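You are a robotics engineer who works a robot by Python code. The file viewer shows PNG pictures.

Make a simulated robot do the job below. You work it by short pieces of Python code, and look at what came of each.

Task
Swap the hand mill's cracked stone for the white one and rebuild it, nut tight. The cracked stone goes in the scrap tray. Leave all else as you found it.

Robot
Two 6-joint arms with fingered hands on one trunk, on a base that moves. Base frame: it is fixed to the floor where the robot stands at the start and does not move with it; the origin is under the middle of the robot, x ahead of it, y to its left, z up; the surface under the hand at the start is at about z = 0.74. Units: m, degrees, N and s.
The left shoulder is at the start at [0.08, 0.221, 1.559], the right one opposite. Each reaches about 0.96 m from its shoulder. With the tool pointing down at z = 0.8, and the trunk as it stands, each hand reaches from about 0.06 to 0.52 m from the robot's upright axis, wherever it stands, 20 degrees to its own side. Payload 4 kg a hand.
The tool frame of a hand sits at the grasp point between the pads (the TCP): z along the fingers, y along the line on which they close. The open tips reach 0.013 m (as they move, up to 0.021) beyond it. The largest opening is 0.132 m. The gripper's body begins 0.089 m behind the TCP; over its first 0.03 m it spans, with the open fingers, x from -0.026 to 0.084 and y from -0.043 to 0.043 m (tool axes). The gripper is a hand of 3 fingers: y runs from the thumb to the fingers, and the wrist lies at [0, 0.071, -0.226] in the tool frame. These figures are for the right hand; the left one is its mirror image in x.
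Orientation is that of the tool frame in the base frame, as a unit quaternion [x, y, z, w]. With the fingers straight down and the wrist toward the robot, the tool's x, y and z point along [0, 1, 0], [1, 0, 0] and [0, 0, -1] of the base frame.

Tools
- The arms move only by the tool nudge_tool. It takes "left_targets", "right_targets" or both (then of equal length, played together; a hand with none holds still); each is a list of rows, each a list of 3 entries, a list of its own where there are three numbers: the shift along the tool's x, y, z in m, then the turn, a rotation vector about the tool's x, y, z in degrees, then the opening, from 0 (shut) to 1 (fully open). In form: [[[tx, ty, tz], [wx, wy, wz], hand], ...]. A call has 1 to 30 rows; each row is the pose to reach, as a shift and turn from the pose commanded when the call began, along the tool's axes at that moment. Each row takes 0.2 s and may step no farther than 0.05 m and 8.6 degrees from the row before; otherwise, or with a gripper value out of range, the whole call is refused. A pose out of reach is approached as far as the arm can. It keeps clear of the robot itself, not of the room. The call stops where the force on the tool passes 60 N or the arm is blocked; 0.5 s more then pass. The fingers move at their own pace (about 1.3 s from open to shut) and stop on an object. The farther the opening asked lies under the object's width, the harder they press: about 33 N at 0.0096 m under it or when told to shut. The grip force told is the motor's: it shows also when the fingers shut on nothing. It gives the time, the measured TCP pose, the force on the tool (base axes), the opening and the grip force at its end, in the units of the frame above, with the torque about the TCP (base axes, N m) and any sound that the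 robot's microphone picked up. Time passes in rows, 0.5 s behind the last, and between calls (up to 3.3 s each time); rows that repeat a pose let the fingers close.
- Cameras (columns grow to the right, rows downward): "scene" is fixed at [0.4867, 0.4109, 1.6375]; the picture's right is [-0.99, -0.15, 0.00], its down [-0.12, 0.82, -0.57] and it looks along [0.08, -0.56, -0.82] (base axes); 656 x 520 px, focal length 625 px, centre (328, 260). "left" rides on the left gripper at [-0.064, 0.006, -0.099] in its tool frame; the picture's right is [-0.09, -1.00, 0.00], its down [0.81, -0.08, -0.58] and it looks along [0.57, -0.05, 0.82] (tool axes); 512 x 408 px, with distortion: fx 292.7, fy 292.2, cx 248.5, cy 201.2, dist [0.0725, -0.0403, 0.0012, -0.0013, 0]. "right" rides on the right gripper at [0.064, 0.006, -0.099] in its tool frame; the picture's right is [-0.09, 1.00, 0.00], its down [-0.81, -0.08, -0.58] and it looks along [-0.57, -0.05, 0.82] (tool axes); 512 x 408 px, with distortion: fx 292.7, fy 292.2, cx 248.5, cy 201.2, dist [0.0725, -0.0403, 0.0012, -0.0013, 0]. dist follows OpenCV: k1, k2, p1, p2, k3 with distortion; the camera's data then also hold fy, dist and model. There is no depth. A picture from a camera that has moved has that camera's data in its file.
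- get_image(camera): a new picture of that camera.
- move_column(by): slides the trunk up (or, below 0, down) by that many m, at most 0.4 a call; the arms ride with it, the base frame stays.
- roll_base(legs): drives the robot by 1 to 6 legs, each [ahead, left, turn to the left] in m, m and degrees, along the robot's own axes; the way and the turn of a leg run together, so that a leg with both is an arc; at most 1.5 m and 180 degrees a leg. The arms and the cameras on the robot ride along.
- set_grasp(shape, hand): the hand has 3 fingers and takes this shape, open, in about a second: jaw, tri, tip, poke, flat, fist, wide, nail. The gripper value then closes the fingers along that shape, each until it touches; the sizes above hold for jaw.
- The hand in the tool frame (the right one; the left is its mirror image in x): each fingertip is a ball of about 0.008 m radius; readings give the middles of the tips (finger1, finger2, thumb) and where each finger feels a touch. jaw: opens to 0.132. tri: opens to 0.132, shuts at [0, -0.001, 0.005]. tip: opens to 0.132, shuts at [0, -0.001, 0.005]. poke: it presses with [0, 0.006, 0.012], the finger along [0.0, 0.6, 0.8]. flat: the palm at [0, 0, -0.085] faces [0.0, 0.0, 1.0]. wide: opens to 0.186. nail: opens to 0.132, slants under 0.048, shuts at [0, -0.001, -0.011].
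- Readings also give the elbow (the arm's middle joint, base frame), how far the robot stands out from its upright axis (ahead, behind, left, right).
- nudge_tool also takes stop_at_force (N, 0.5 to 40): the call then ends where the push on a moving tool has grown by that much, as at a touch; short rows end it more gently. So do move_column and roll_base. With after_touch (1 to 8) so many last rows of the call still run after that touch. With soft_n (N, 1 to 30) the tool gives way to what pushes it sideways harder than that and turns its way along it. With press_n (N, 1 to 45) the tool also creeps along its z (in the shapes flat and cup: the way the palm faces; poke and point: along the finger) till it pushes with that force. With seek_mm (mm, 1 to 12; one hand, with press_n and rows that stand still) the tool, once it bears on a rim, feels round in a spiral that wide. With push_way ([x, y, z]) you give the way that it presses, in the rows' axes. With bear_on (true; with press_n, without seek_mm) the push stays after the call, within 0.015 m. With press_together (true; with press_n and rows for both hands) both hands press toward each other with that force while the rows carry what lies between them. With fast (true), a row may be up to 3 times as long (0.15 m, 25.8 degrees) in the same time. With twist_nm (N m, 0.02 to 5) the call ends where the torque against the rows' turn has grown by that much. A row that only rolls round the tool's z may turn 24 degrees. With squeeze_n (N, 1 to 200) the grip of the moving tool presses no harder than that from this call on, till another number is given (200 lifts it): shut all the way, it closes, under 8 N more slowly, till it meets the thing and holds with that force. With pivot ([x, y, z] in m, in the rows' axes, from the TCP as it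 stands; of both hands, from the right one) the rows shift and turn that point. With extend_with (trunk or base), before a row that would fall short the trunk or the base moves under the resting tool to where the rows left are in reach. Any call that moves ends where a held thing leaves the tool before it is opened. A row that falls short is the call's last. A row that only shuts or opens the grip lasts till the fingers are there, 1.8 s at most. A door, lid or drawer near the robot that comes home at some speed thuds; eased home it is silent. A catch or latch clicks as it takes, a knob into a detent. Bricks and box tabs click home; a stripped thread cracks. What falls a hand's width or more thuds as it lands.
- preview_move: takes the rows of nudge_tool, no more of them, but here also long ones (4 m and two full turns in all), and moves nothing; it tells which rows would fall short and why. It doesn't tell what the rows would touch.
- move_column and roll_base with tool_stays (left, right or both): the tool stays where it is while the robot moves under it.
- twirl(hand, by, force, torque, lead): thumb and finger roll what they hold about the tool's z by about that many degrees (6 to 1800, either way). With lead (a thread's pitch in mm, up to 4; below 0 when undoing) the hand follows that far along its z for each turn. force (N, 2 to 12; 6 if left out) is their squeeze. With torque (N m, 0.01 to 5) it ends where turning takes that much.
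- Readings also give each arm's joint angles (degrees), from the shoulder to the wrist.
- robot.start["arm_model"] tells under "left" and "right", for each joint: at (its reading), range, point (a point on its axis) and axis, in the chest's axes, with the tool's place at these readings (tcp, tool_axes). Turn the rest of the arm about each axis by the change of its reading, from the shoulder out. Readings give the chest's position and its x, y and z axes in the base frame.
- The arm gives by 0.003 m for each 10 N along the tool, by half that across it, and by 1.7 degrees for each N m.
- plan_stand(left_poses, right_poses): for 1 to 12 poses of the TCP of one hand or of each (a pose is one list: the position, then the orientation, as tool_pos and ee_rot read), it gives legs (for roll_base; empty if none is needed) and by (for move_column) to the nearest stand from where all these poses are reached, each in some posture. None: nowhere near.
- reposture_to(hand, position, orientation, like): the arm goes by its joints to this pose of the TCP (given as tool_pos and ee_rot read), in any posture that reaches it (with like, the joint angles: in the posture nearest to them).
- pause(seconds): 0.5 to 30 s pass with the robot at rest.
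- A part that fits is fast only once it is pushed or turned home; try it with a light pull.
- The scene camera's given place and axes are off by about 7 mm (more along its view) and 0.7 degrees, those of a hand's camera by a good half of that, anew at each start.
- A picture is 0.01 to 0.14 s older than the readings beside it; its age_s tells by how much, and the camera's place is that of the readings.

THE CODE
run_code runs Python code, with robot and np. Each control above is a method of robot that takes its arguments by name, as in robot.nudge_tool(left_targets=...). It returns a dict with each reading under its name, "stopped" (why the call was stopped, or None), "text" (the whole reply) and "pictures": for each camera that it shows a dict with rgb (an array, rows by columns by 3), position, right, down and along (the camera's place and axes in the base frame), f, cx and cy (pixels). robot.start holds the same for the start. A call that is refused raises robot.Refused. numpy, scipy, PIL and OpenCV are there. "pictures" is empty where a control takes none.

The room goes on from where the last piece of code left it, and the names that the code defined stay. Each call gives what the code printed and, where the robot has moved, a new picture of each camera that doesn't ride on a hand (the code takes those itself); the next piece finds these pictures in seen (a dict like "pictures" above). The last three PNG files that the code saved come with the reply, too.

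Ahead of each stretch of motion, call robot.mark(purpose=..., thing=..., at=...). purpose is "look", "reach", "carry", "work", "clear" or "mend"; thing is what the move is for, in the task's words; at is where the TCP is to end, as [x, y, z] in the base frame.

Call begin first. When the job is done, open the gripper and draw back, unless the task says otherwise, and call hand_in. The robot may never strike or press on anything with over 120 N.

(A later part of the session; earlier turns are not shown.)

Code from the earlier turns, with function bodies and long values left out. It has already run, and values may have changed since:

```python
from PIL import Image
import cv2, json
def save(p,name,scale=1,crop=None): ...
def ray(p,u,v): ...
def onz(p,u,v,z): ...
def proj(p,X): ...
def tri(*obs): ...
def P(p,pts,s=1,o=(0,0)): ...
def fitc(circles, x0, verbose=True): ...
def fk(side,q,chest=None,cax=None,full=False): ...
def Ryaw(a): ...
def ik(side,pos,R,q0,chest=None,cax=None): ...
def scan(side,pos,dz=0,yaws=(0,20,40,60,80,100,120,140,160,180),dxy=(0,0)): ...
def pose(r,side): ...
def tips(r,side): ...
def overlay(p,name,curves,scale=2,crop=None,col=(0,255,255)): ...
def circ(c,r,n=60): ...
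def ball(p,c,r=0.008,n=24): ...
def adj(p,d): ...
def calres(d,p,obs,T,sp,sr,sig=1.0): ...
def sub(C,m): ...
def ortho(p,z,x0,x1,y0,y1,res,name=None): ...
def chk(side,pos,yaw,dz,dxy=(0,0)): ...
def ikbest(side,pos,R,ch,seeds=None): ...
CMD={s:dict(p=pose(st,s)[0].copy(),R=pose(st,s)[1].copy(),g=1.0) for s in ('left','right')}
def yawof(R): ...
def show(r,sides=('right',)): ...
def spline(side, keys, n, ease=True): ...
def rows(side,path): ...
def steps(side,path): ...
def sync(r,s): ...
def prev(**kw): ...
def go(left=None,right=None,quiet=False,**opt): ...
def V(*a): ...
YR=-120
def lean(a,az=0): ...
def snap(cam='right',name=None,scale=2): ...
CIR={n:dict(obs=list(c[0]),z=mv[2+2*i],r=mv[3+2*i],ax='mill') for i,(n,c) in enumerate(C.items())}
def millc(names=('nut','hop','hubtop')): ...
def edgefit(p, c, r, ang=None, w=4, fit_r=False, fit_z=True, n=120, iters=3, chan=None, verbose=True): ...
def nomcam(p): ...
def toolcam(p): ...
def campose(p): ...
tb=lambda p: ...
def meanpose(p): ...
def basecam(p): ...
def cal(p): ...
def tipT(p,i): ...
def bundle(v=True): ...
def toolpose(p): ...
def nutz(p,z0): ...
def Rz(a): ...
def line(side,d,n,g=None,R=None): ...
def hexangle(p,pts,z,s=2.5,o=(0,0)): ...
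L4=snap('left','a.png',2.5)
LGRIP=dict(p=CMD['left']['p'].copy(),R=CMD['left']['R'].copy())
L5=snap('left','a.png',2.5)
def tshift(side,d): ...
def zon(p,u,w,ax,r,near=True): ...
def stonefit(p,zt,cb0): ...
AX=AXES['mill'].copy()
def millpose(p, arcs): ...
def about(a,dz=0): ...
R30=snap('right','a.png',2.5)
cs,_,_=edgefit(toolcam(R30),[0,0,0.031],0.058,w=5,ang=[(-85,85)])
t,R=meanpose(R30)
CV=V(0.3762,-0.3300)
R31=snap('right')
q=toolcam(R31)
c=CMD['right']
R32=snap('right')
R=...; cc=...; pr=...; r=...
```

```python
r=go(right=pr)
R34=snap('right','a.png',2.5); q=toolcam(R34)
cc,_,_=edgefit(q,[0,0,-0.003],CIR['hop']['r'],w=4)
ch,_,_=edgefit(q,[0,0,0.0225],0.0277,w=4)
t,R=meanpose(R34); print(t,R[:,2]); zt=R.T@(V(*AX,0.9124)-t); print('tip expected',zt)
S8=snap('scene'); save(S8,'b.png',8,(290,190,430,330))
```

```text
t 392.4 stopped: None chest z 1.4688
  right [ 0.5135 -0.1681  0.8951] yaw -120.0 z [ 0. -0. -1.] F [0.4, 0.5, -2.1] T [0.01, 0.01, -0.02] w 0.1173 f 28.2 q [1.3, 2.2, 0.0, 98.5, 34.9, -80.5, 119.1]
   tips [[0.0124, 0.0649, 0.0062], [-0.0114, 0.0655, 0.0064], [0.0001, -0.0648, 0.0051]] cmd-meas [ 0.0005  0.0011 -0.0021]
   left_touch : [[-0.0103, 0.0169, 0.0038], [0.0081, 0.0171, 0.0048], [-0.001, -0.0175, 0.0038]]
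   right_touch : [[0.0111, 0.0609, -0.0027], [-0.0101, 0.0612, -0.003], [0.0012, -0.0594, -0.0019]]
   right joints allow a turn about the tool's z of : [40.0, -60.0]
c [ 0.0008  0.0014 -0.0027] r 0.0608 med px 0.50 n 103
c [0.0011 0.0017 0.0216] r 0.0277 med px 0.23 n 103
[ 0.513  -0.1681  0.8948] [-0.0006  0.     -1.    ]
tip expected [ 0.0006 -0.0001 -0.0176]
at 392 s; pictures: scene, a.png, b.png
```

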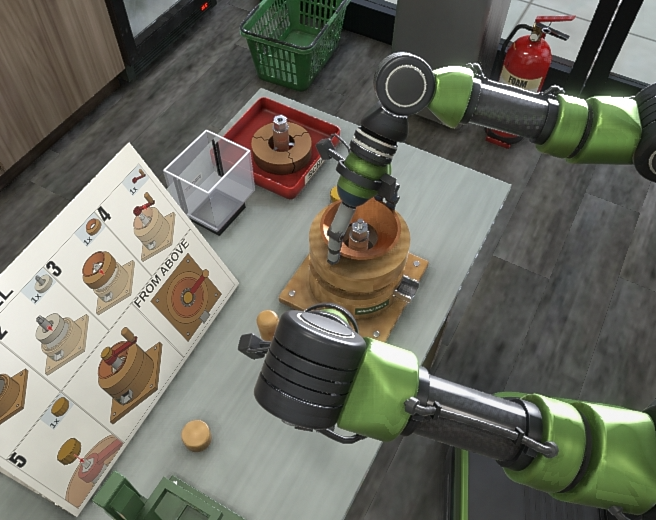

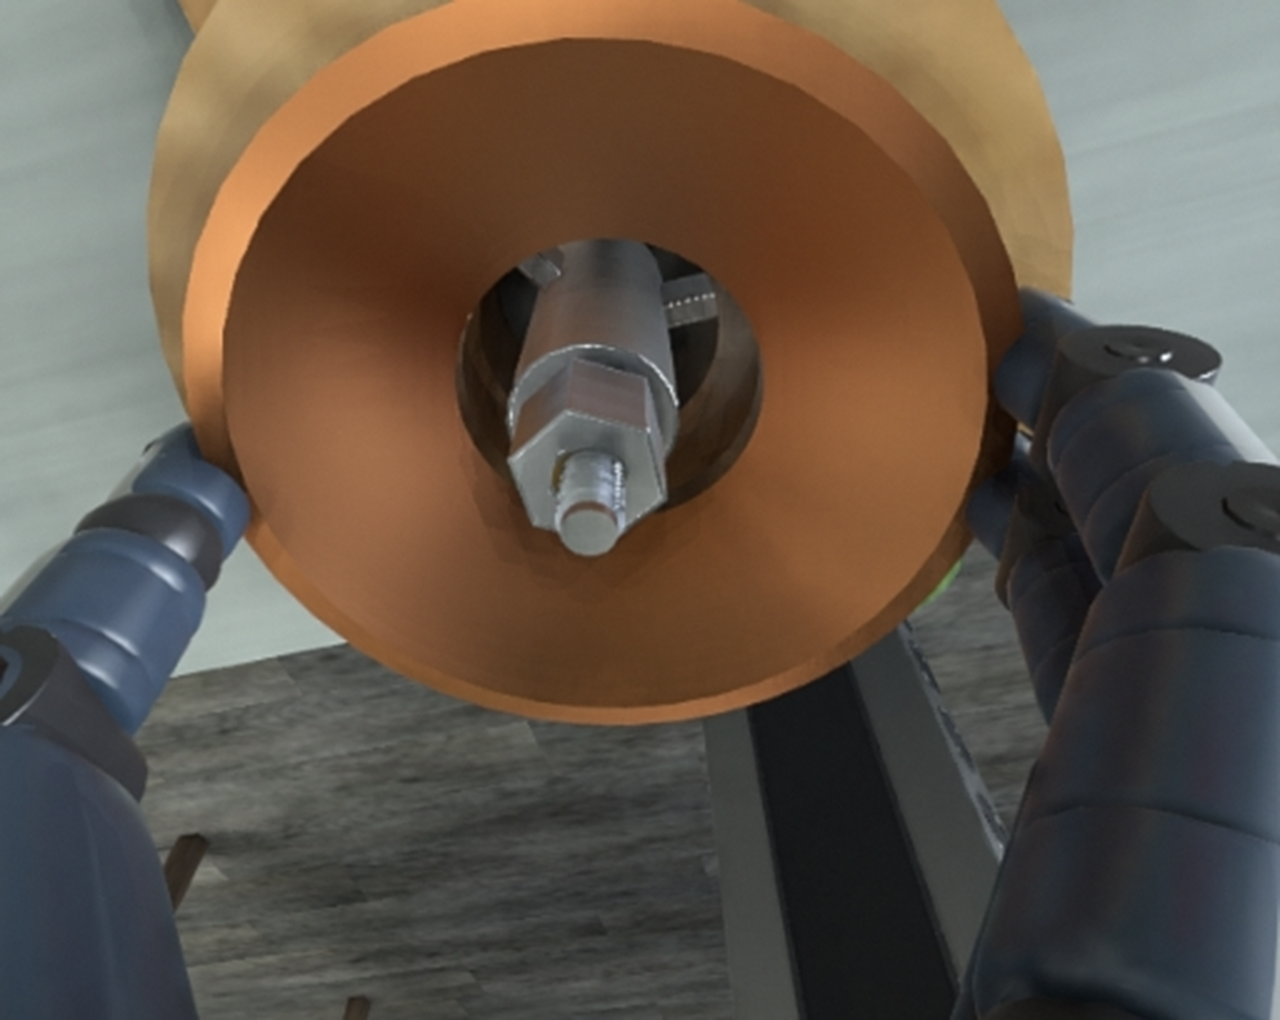

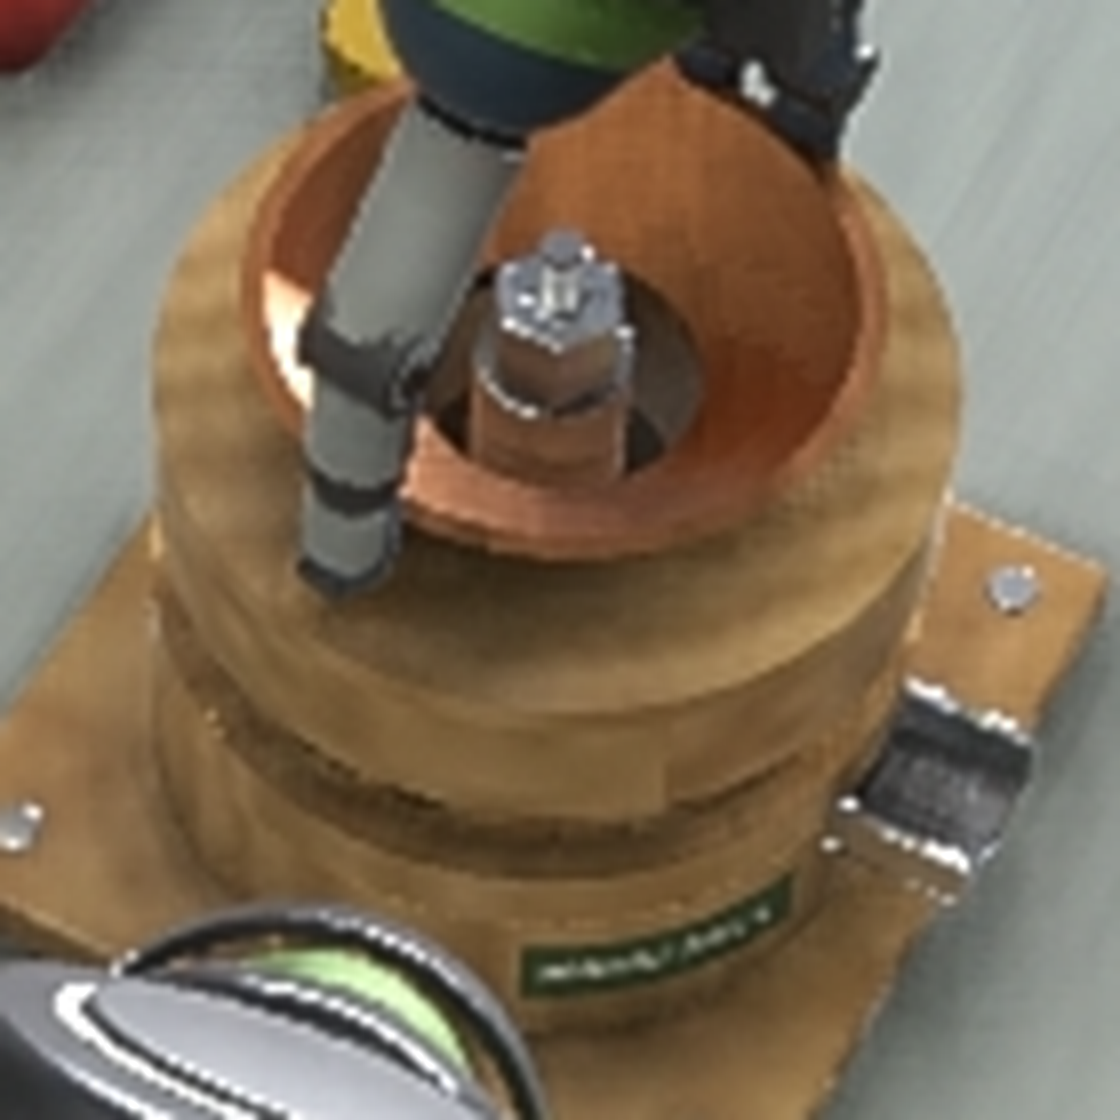

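```python
tp=onz(q,589/2.5,533/2.5,zt[2]); print(tp)
d=tp[:2]-V(0.0010,0.0017); print(d)
c=CMD['right']; p0=c['p']+tshift('right',[d[0],d[1]*0.85,0])
ds=np.cumsum([0.002,0.003,0.003,0.003,0.003,0.003,0.002,0.002,0.002,0.002,0.002])
r=go(right=[(p0+[0,0,-x],c['R'],0.7) for x in ds],stop_at_force=5)
R35=snap('right','a.png',2); q=toolcam(R35)
cc,_,_=edgefit(q,[0,0,-0.003],CIR['hop']['r'],w=4); t,R=meanpose(R35); print('rim',t+R@cc)
S9=snap('scene'); save(S9,'b.png',8,(290,190,430,330))
```

```text
[ 0.0001 -0.0007 -0.0176]
[-0.0009 -0.0024]
t 395.2 stopped: stopped in row 11 (right hand): the force on the tool changed by as much as was asked; the commanded pose now lies on the row's line, as far along as the tool got chest z 1.4688
  right [ 0.5151 -0.1659  0.8738] yaw -120.0 z [ 0.0045  0.0091 -0.9999] F [-0.6, 0.5, 0.8] T [0.08, -0.07, 0.06] w 0.1174 f 28.1 q [1.1, 2.0, 0.0, 95.1, 35.7, -77.3, 117.0]
   tips [[0.0124, 0.0649, 0.0062], [-0.0114, 0.0655, 0.0064], [0.0001, -0.0648, 0.0051]] cmd-meas [0. 0. 0.]
   left_touch : [[-0.0094, 0.0174, 0.0044], [0.0075, 0.0164, 0.0047], [-0.001, -0.018, 0.0037]]
   right_touch : [[0.0113, 0.0606, -0.0029], [-0.0098, 0.0612, -0.0045], [0.0011, -0.0584, -0.0024]]
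   right joints allow a turn about the tool's z of : [40.0, -60.0]
   stopped in row 11 (right hand) : the force on the tool changed by as much as was asked; the commanded pose now lies on the row's line, as far along as the tool got
c [ 0.0009  0.0014 -0.0031] r 0.0608 med px 0.44 n 101
rim [ 0.5143 -0.168   0.8771]
at 395 s; pictures: scene, a.png, b.png
```

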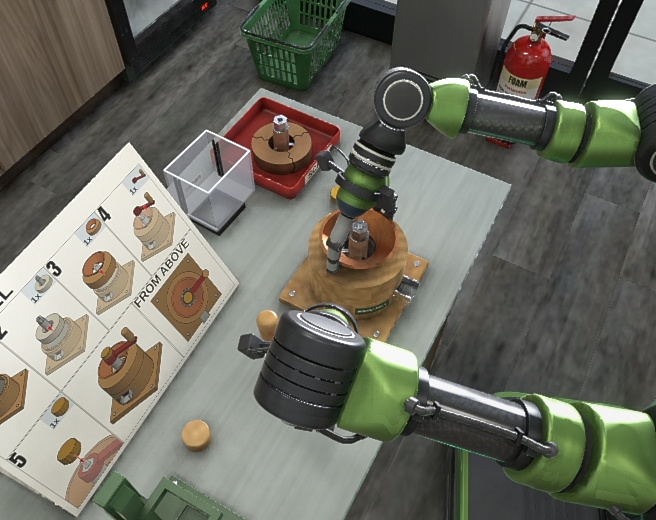

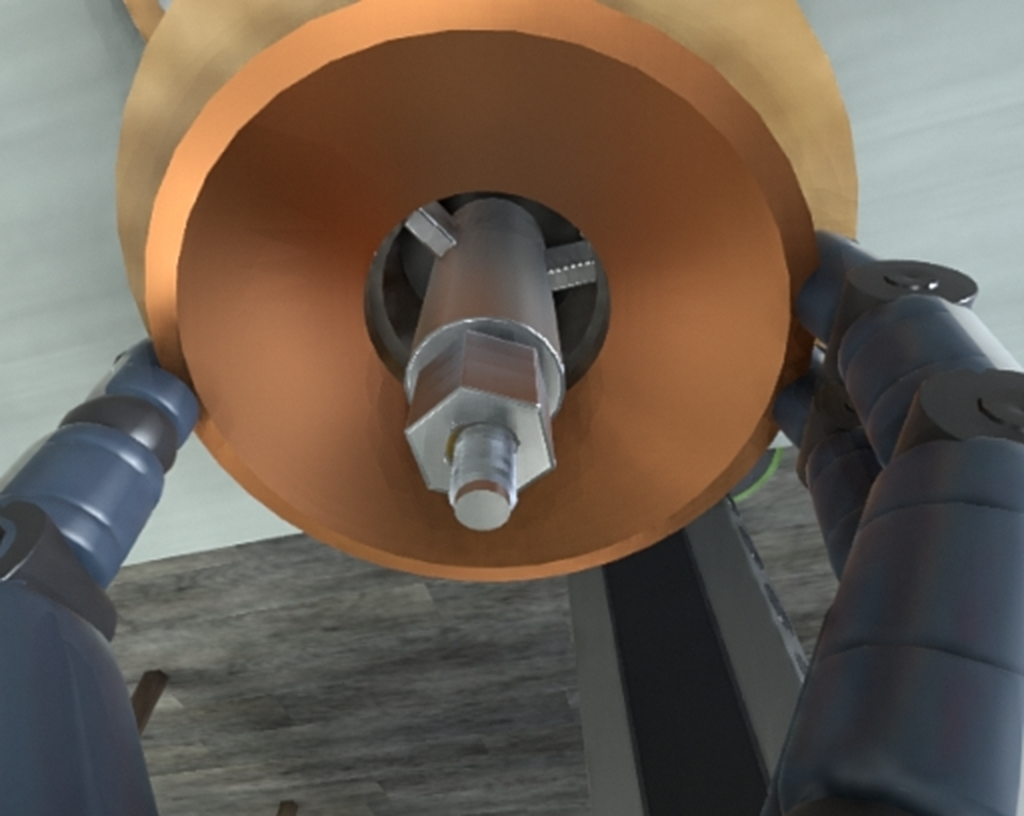

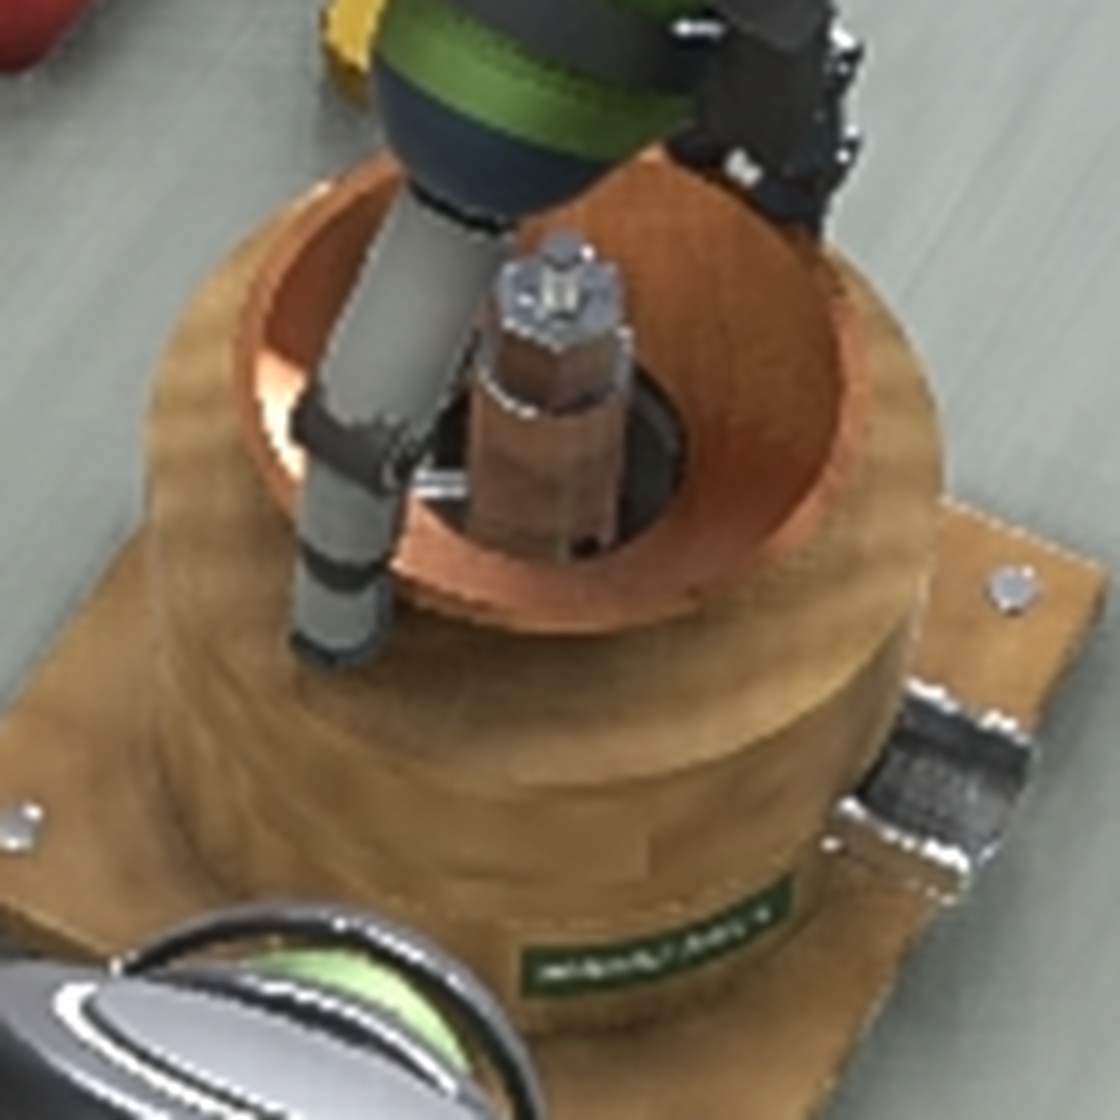

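```python
L6=snap('left','a.png',2.5)
for p in (L4,L5,L6):
    q=toolcam(p); edgefit(q,[0,0,-0.003],CIR['hubtop']['r'],w=4,chan=(1,-1.5,0),ang=[(100,260),(-60,-10)] if False else None)
a=np.hstack([cv2.resize(p['rgb'][0:240,170:512],None,fx=2,fy=2,interpolation=cv2.INTER_CUBIC) for p in (L5,L6)]);Image.fromarray(a).save('b.png')
cr=CMD['right']; cl=CMD['left']; cl['p']=meanpose(L6)[0]; print(meanpose(L6)[1][:,2],yawof(meanpose(L6)[1]),cl['R'][:,2],yawof(cl['R']))
cl['R']=meanpose(L6)[1]
NP=V(0.5633,-0.351)
hold=[(cr['p'].copy(),cr['R'],1.0)]*2; g0=cr['g']; cr['g']=1.0
pr=hold+spline('right',[(0.25,V(0.515,-0.17,0.925),Ryaw(YR),1.0),(0.5,V(0.54,-0.255,0.94),Ryaw(YR),0.75),(0.75,V(0.561,-0.338,0.88),Ryaw(YR),0.45),(1,V(*NP,0.795),Ryaw(YR),0.38)],22); cr['g']=g0
RC=Rz(-2.3)@LGRIP['R']
pl=[(cl['p'].copy(),cl['R'],0)]*7+spline('left',[(0.65,V(0.525,-0.085,0.945),Rz(18)@RC,0),(1,V(*AX,0.935),RC,0)],17)
prev(left=pl,right=pr)
for (a,Ra_,_),(b,Rb,g) in zip(pl,pr):
    knob=a+Ra_@LGRIP['R'].T@V(0.1*np.cos(np.radians(-110)),0.1*np.sin(np.radians(-110)),0.02)
    th=b+Rb@[0,-(0.009+0.066*g),0.005]; print(a,b,'knob-thumb %.3f'%np.linalg.norm((knob-th)[:2]),'thumb r %.3f z %.3f'%(np.linalg.norm(th[:2]-AX),th[2]))
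```

```text
c [-0.0015  0.0009 -0.0036] r 0.0199 med px 0.54 n 105
c [-0.002   0.001  -0.0042] r 0.0199 med px 0.47 n 96
c [-0.0009  0.0002 -0.0023] r 0.0199 med px 0.58 n 94
[ 0.0024 -0.0002 -1.    ] 88.16266367534124 [ 0.002  0.002 -1.   ] 88.16680599082699
left steps (np.float64(0.023113903352776702), np.float64(5.6491784934839835))
right steps (np.float64(0.026948294271871703), np.float64(0.11596565603297204))
every row is in reach
left fingertips at the last pose, as now bent (base frame): [[0.538, -0.174, 0.93], [0.53, -0.151, 0.929], [0.491, -0.176, 0.93]]
right fingertips at the last pose, as now bent (base frame): [[0.539, -0.414, 0.79], [0.519, -0.402, 0.789], [0.594, -0.295, 0.79]]
[0.5275 0.1301 0.9534] [ 0.5151 -0.1659  0.8738] knob-thumb 0.172 thumb r 0.078 z 0.870
[0.5275 0.1301 0.9534] [ 0.5151 -0.1659  0.8738] knob-thumb 0.172 thumb r 0.078 z 0.870
[0.5275 0.1301 0.9534] [ 0.5151 -0.1659  0.8808] knob-thumb 0.172 thumb r 0.078 z 0.876
[0.5275 0.1301 0.9534] [ 0.515  -0.1661  0.8891] knob-thumb 0.172 thumb r 0.078 z 0.885
[0.5275 0.1301 0.9534] [ 0.515  -0.1665  0.8981] knob-thumb 0.172 thumb r 0.077 z 0.893
[0.5275 0.1301 0.9534] [ 0.515  -0.1671  0.9072] knob-thumb 0.173 thumb r 0.077 z 0.902
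[0.5275 0.1301 0.9534] [ 0.515  -0.1681  0.9156] knob-thumb 0.174 thumb r 0.076 z 0.911
[0.5275 0.1168 0.9532] [ 0.515  -0.1693  0.9226] knob-thumb 0.157 thumb r 0.075 z 0.918
[0.5275 0.1002 0.953 ] [ 0.5156 -0.1728  0.9276] knob-thumb 0.138 thumb r 0.072 z 0.923
[0.5274 0.0811 0.9527] [ 0.5197 -0.1865  0.9322] knob-thumb 0.128 thumb r 0.061 z 0.927
[0.5273 0.06   0.9521] [ 0.5262 -0.2081  0.9362] knob-thumb 0.124 thumb r 0.050 z 0.931
[0.5271 0.0377 0.9514] [ 0.5336 -0.2328  0.939 ] knob-thumb 0.125 thumb r 0.053 z 0.934
[0.5269 0.0148 0.9505] [ 0.54  -0.255  0.94 ] knob-thumb 0.125 thumb r 0.066 z 0.935
[ 0.5266 -0.0083  0.9495] [ 0.5457 -0.2764  0.9349] knob-thumb 0.126 thumb r 0.085 z 0.930
[ 0.5262 -0.031   0.9483] [ 0.5516 -0.2994  0.9222] knob-thumb 0.132 thumb r 0.109 z 0.917
[ 0.5258 -0.053   0.9471] [ 0.5567 -0.3198  0.9056] knob-thumb 0.138 thumb r 0.131 z 0.901
[ 0.5253 -0.0739  0.9457] [ 0.5601 -0.3339  0.8885] knob-thumb 0.138 thumb r 0.147 z 0.884
[ 0.5247 -0.0933  0.9444] [ 0.5614 -0.34    0.8736] knob-thumb 0.132 thumb r 0.154 z 0.869
[ 0.5233 -0.1109  0.9428] [ 0.562  -0.3438  0.8588] knob-thumb 0.127 thumb r 0.158 z 0.854
[ 0.5213 -0.1266  0.9411] [ 0.5626 -0.3468  0.8441] knob-thumb 0.124 thumb r 0.162 z 0.839
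[ 0.5191 -0.1402  0.9393] [ 0.5629 -0.3489  0.8299] knob-thumb 0.122 thumb r 0.165 z 0.825
[ 0.5169 -0.1518  0.9376] [ 0.5632 -0.3502  0.8167] knob-thumb 0.121 thumb r 0.166 z 0.812
[ 0.515  -0.1612  0.9362] [ 0.5633 -0.3508  0.8049] knob-thumb 0.121 thumb r 0.167 z 0.800
[ 0.5135 -0.1683  0.935 ] [ 0.5633 -0.351   0.795 ] knob-thumb 0.121 thumb r 0.167 z 0.790
at 395 s; pictures: scene, a.png, b.png
```

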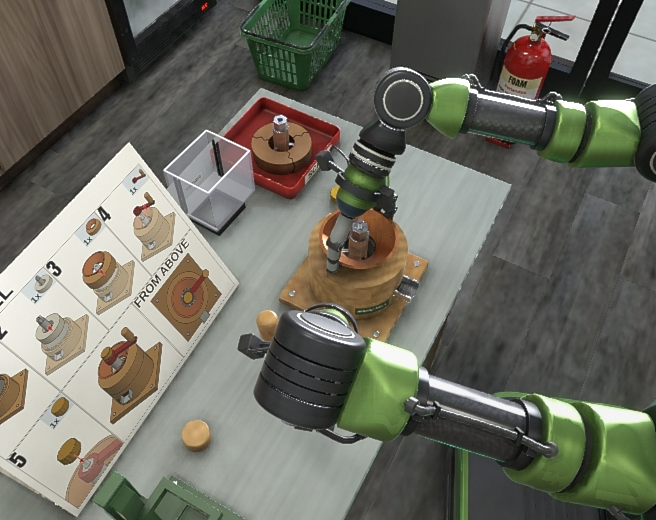

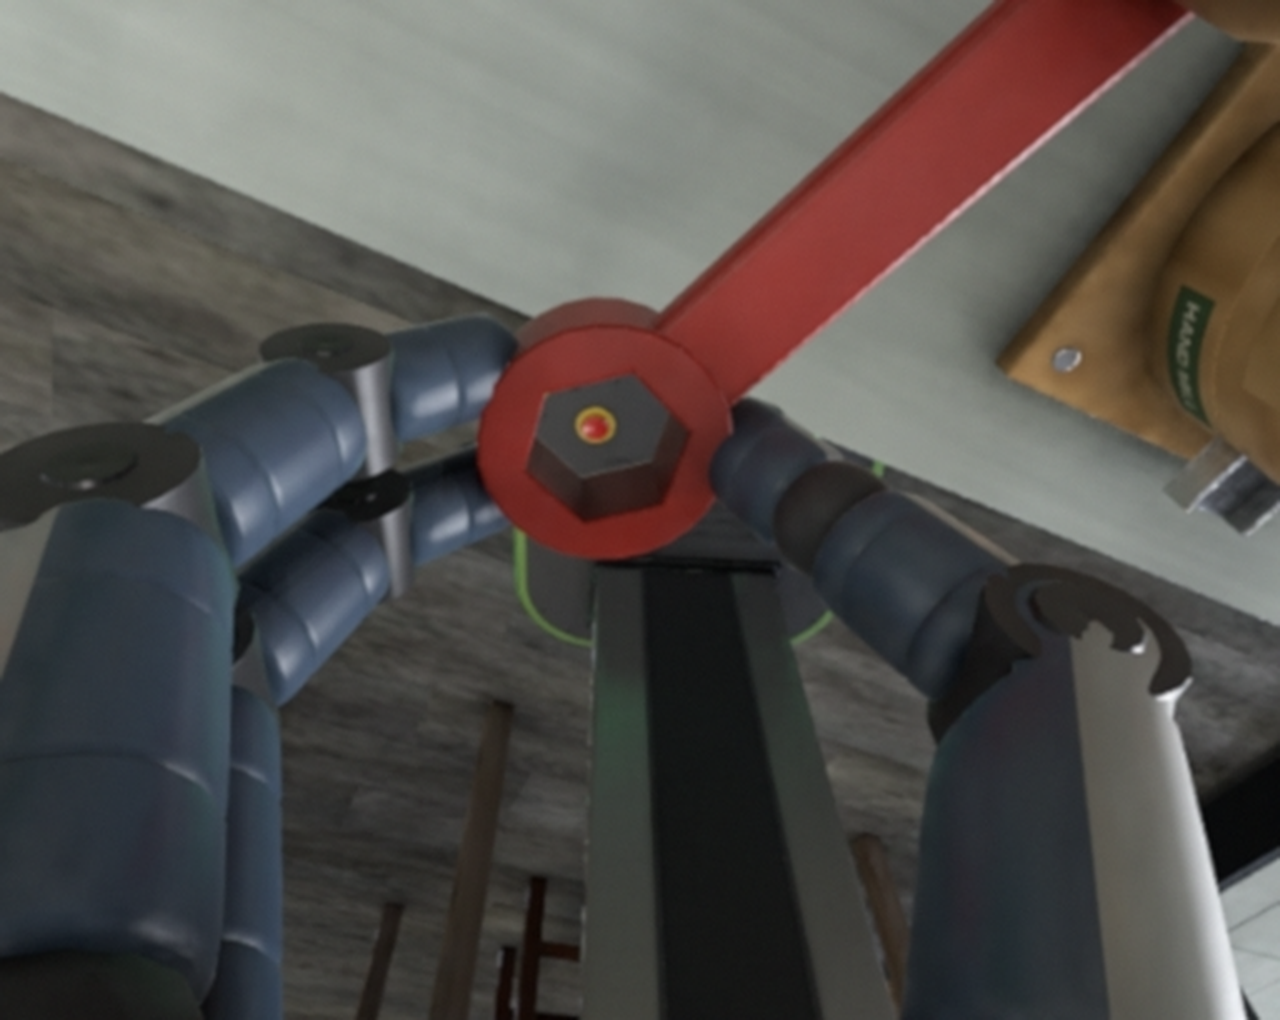

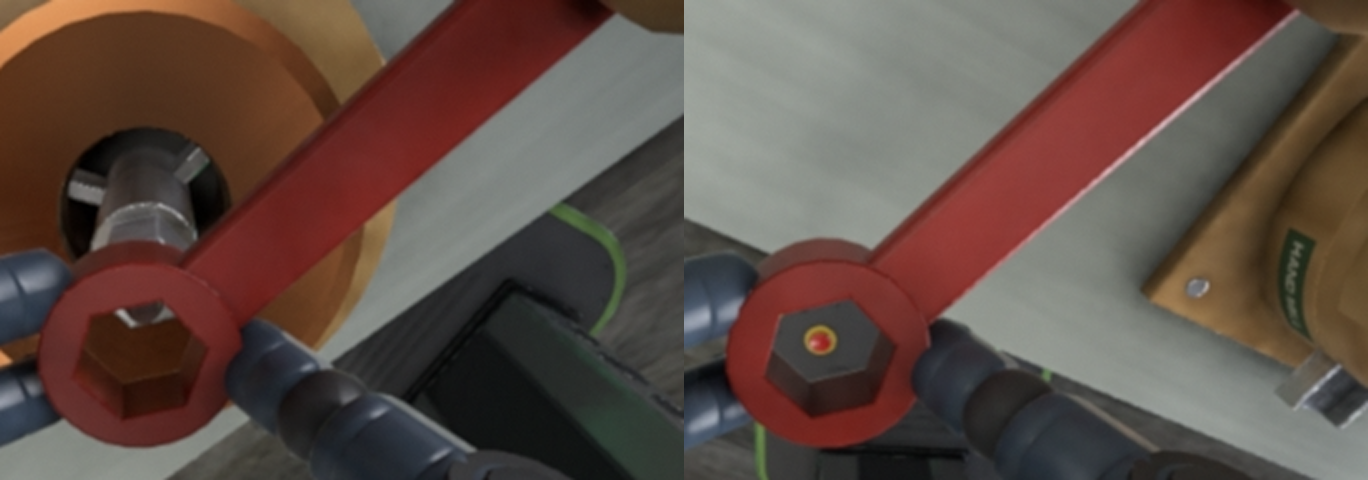

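```python
robot.mark(purpose='carry',thing='crank',at=[AX[0],AX[1],0.895])
r=go(left=pl,right=pr)
L7=snap('left','a.png',2.5); R36=snap('right','c.png',1.5)
save(L7,'b.png',8,(170,50,320,235))
```

```text
t 401.4 stopped: None chest z 1.4671
  left [ 0.5123 -0.1697  0.9322] yaw 17.7 z [ 0.0028  0.0004 -1.    ] F [-0.1, 0.5, -1.1] T [0.04, -0.02, 0.0] w 0.0297 f 24.8 q [-36.5, 41.3, 0.0, 46.8, 33.6, -110.4, 59.7]
   tips [[-0.0116, 0.0221, 0.0035], [0.0115, 0.0213, 0.0049], [-0.0005, -0.0235, 0.0043]] cmd-meas [0.0012 0.0014 0.0028]
  right [ 0.5612 -0.3513  0.7948] yaw -120.0 z [-0.003  -0.0033 -1.    ] F [0.6, 0.2, 0.3] T [0.0, 0.0, 0.02] w 0.0511 f 0.1 q [23.1, 18.2, 0.0, 61.3, 40.5, -77.4, 88.4]
   tips [[0.0121, 0.0334, 0.0051], [-0.0127, 0.0333, 0.0049], [0.0004, -0.0358, 0.005]] cmd-meas [0.0021 0.0003 0.0002]
   left_touch : [[-0.0096, 0.0177, 0.0046], [0.0079, 0.0175, 0.0048], [-0.0015, -0.0179, 0.0042]]
   left joints allow a turn about the tool's z of : [230.0, -110.0]
   right joints allow a turn about the tool's z of : [70.0, -100.0]
at 401 s; pictures: scene, a.png, c.png, b.png
```

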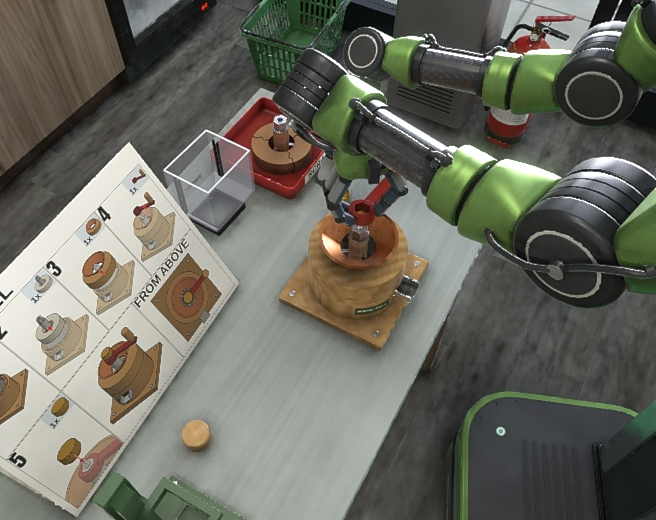

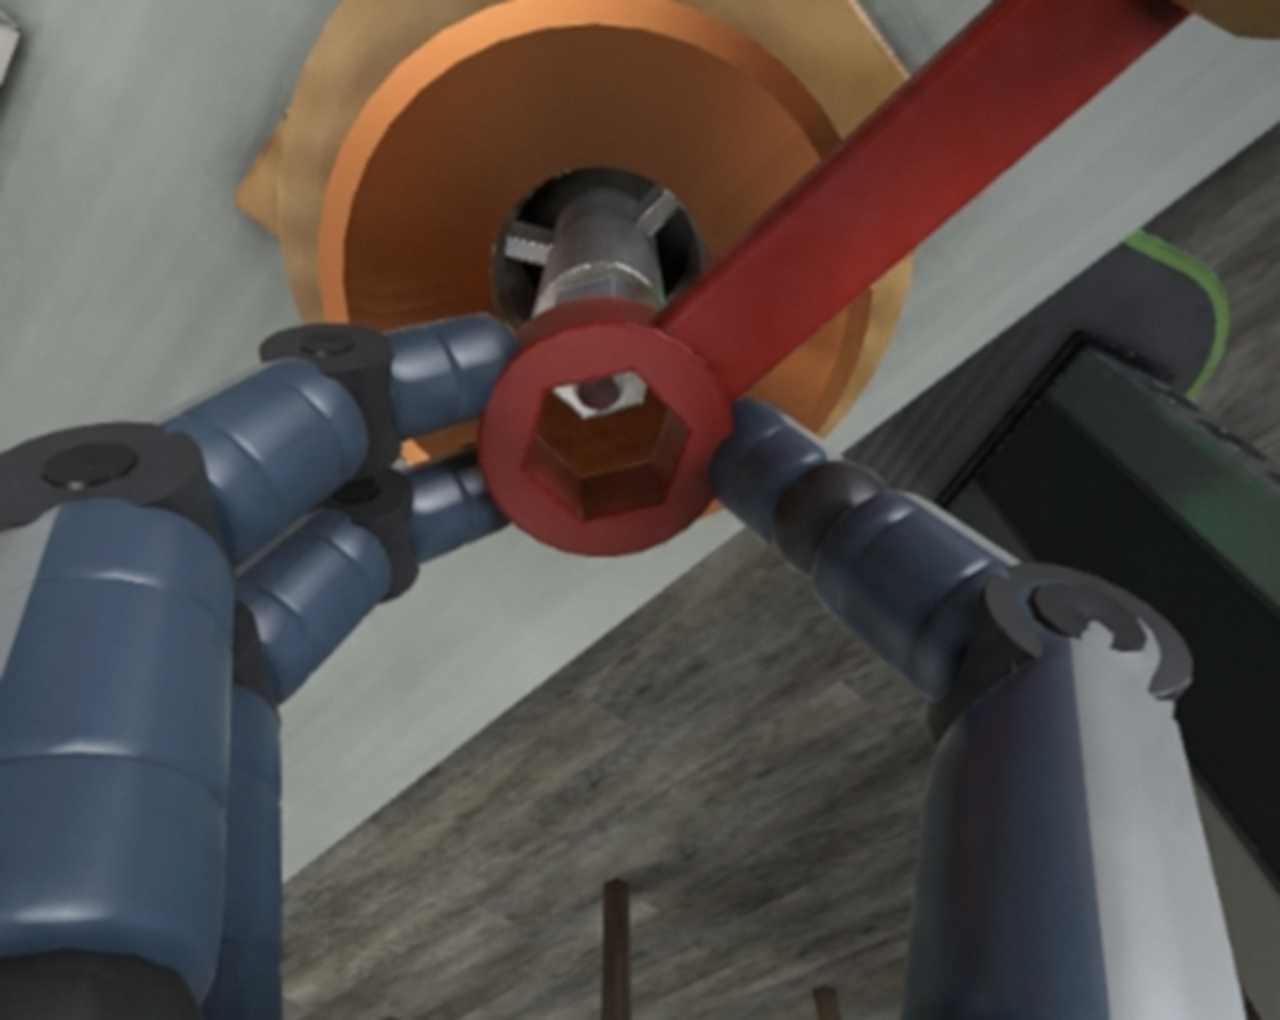

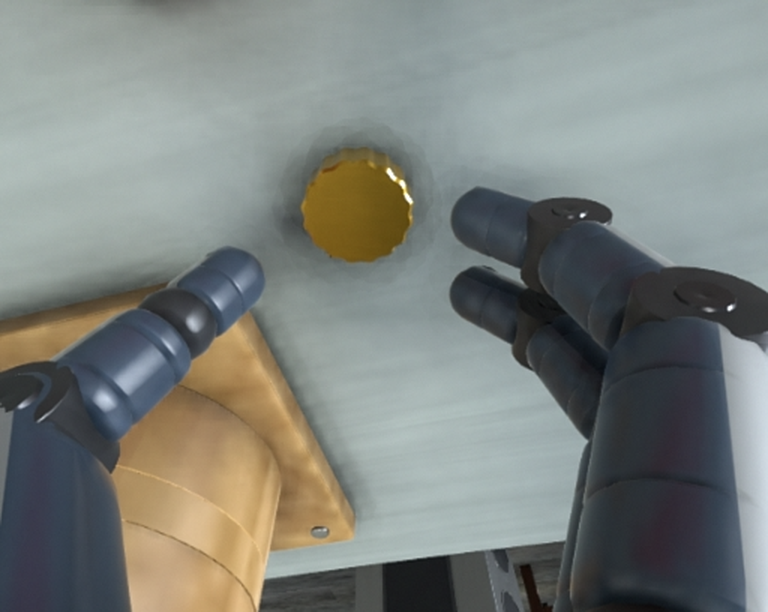

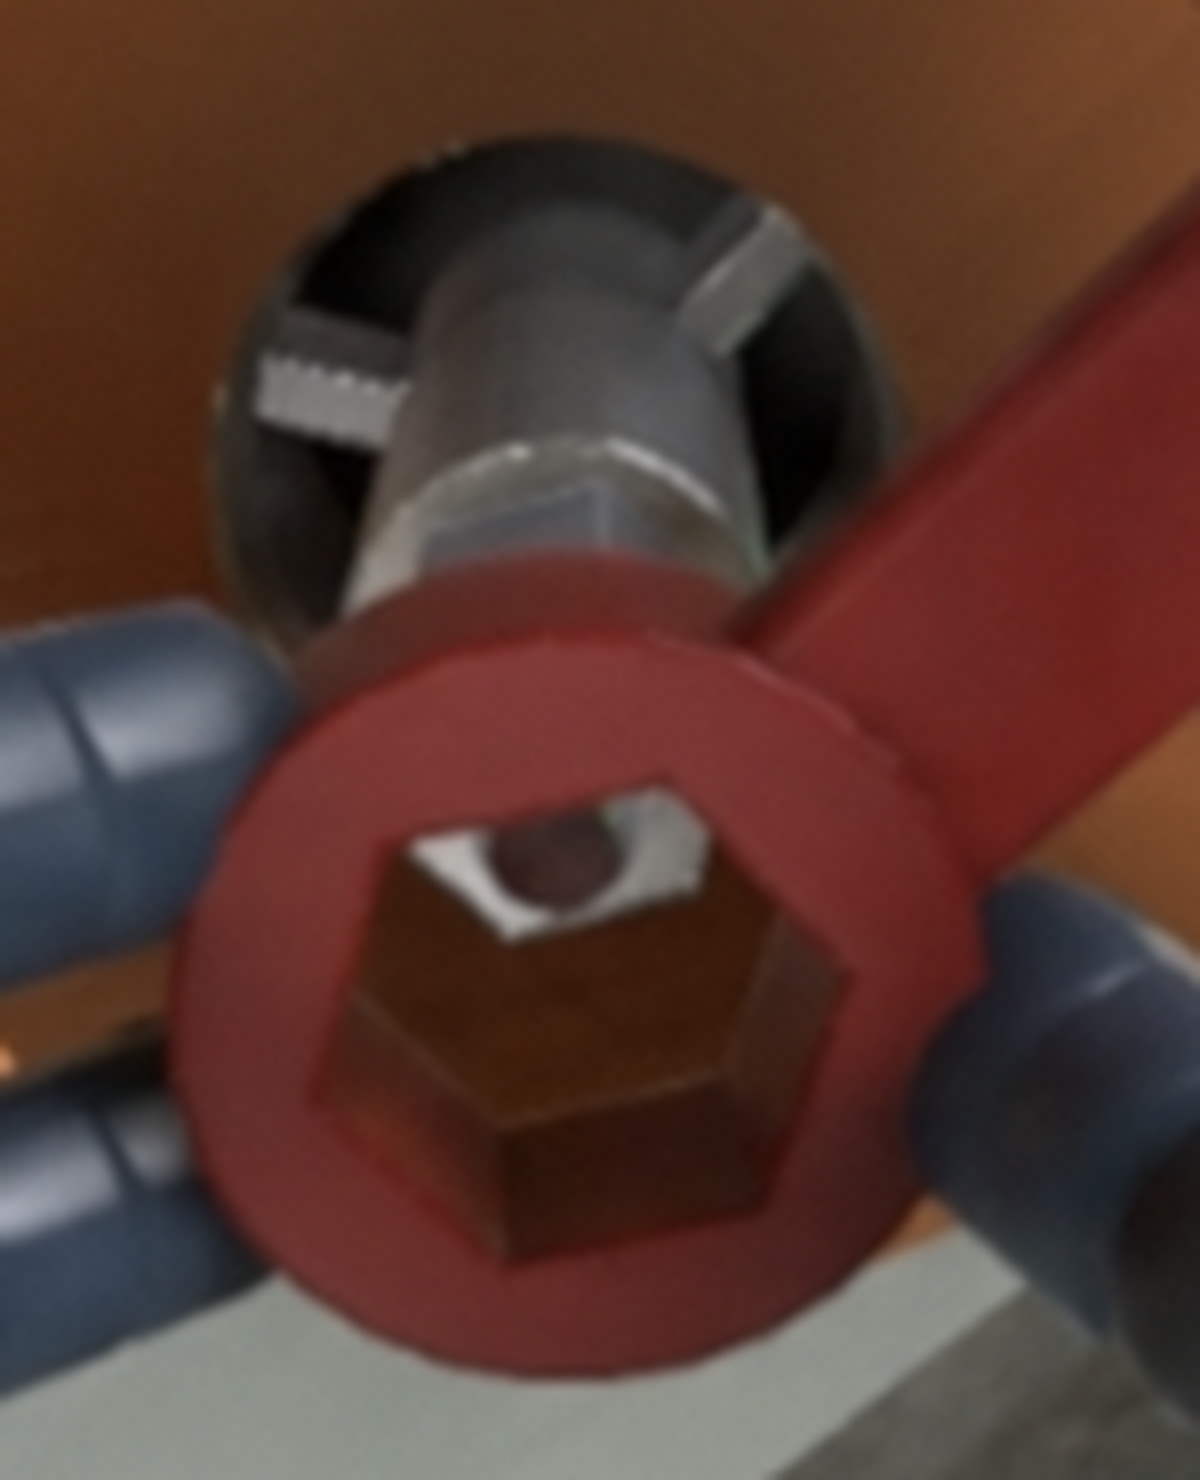

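```python
q=toolcam(L7); t,R=meanpose(L7); print(t,R[:,2],yawof(R))
hub,_,_=edgefit(q,[0,0,-0.003],CIR['hubtop']['r'],w=4,chan=(1,-1.5,0))
a=hexangle(q,[(385,838),(665,775),(855,972),(770,1207),(505,1265),(312,1095)],hub[2],8,(170,50))
b=hexangle(q,[(350,995),(500,1130),(722,1072),(780,915)],hub[2]+0.0155,8,(170,50))
hop,_,_=edgefit(q,[0,0,0.056],CIR['hop']['r'],w=5,ang=[(-170,-90),(100,215)])
zt=t[2]-0.9124; tp=onz(q,170+558/8,50+850/8,zt); print('tip',tp)
e=np.array([onz(q,170+u/8,50+w/8,t[2]-0.8985) for u,w in [(510,942),(700,885)]]); print(e, np.degrees(np.arctan2(*(e[1]-e[0])[[1,0]]))%60)
print('axis by pose',R.T@(V(*AX,0.8985)-t))
# the same when it sat on the old hex
q4=toolcam(L4); hexangle(q4,[(538,405),(624,387),(681,437),(661,502),(524,472)],-0.004); print(onz(q4,598/2.5,511/2.5,0.8947-0.9124))
```

```text
[ 0.5119 -0.1696  0.9339] [ 0.0017  0.0005 -1.    ] 17.58620925521391
c [-0.002   0.0003 -0.0034] r 0.0199 med px 0.59 n 101
hex c [-0.0034 -0.    ] R 0.0138 corner angle 11.3 rms 0.00033
hex c [0.0005 0.0009] R 0.0120 corner angle 11.1 rms 0.00047
c [0.0004 0.0003 0.0518] r 0.0608 med px 0.45 n 41
tip [-0.0008  0.0015  0.0215]
[[ 0.0129  0.0039  0.0354]
 [ 0.0076 -0.008   0.0354]] 6.041316589682836
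axis by pose [0.0007 0.0018 0.0354]
hex c [-0.0024  0.0006] R 0.0125 corner angle 9.2 rms 0.00028
[-0.0017  0.0008 -0.0177]
at 401 s; pictures: none, as the robot has not moved
```

```python
c=CMD['left']; p1=c['p']+tshift('left',[0.0008,0.0013,0])+[0,0,-0.0195]
r=go(left=spline('left',[(1,p1,c['R'],0)],4))
L8=snap('left'); save(L8,'b.png',8,(170,70,320,235)); save(L4,'a.png',8,(170,70,320,235))
t,R=meanpose(L8); print(t)
```

```text
t 402.7 stopped: None chest z 1.4671
  left [ 0.5145 -0.1687  0.9147] yaw 17.5 z [ 0.0016 -0.0012 -1.    ] F [0.3, 1.2, -0.8] T [0.12, -0.02, -0.02] w 0.0297 f 25.2 q [-36.4, 42.7, 0.0, 40.9, 32.8, -106.8, 56.9]
   tips [[-0.0116, 0.0221, 0.0035], [0.0115, 0.0213, 0.0049], [-0.0005, -0.0235, 0.0043]] cmd-meas [0.     0.0015 0.0008]
   left_touch : [[-0.0096, 0.0164, 0.005], [0.0082, 0.0173, 0.0052], [-0.0009, -0.0179, 0.0039]]
   left joints allow a turn about the tool's z of : [30.0, -110.0]
[ 0.514  -0.1689  0.9151]
at 403 s; pictures: scene, b.png, a.png
```

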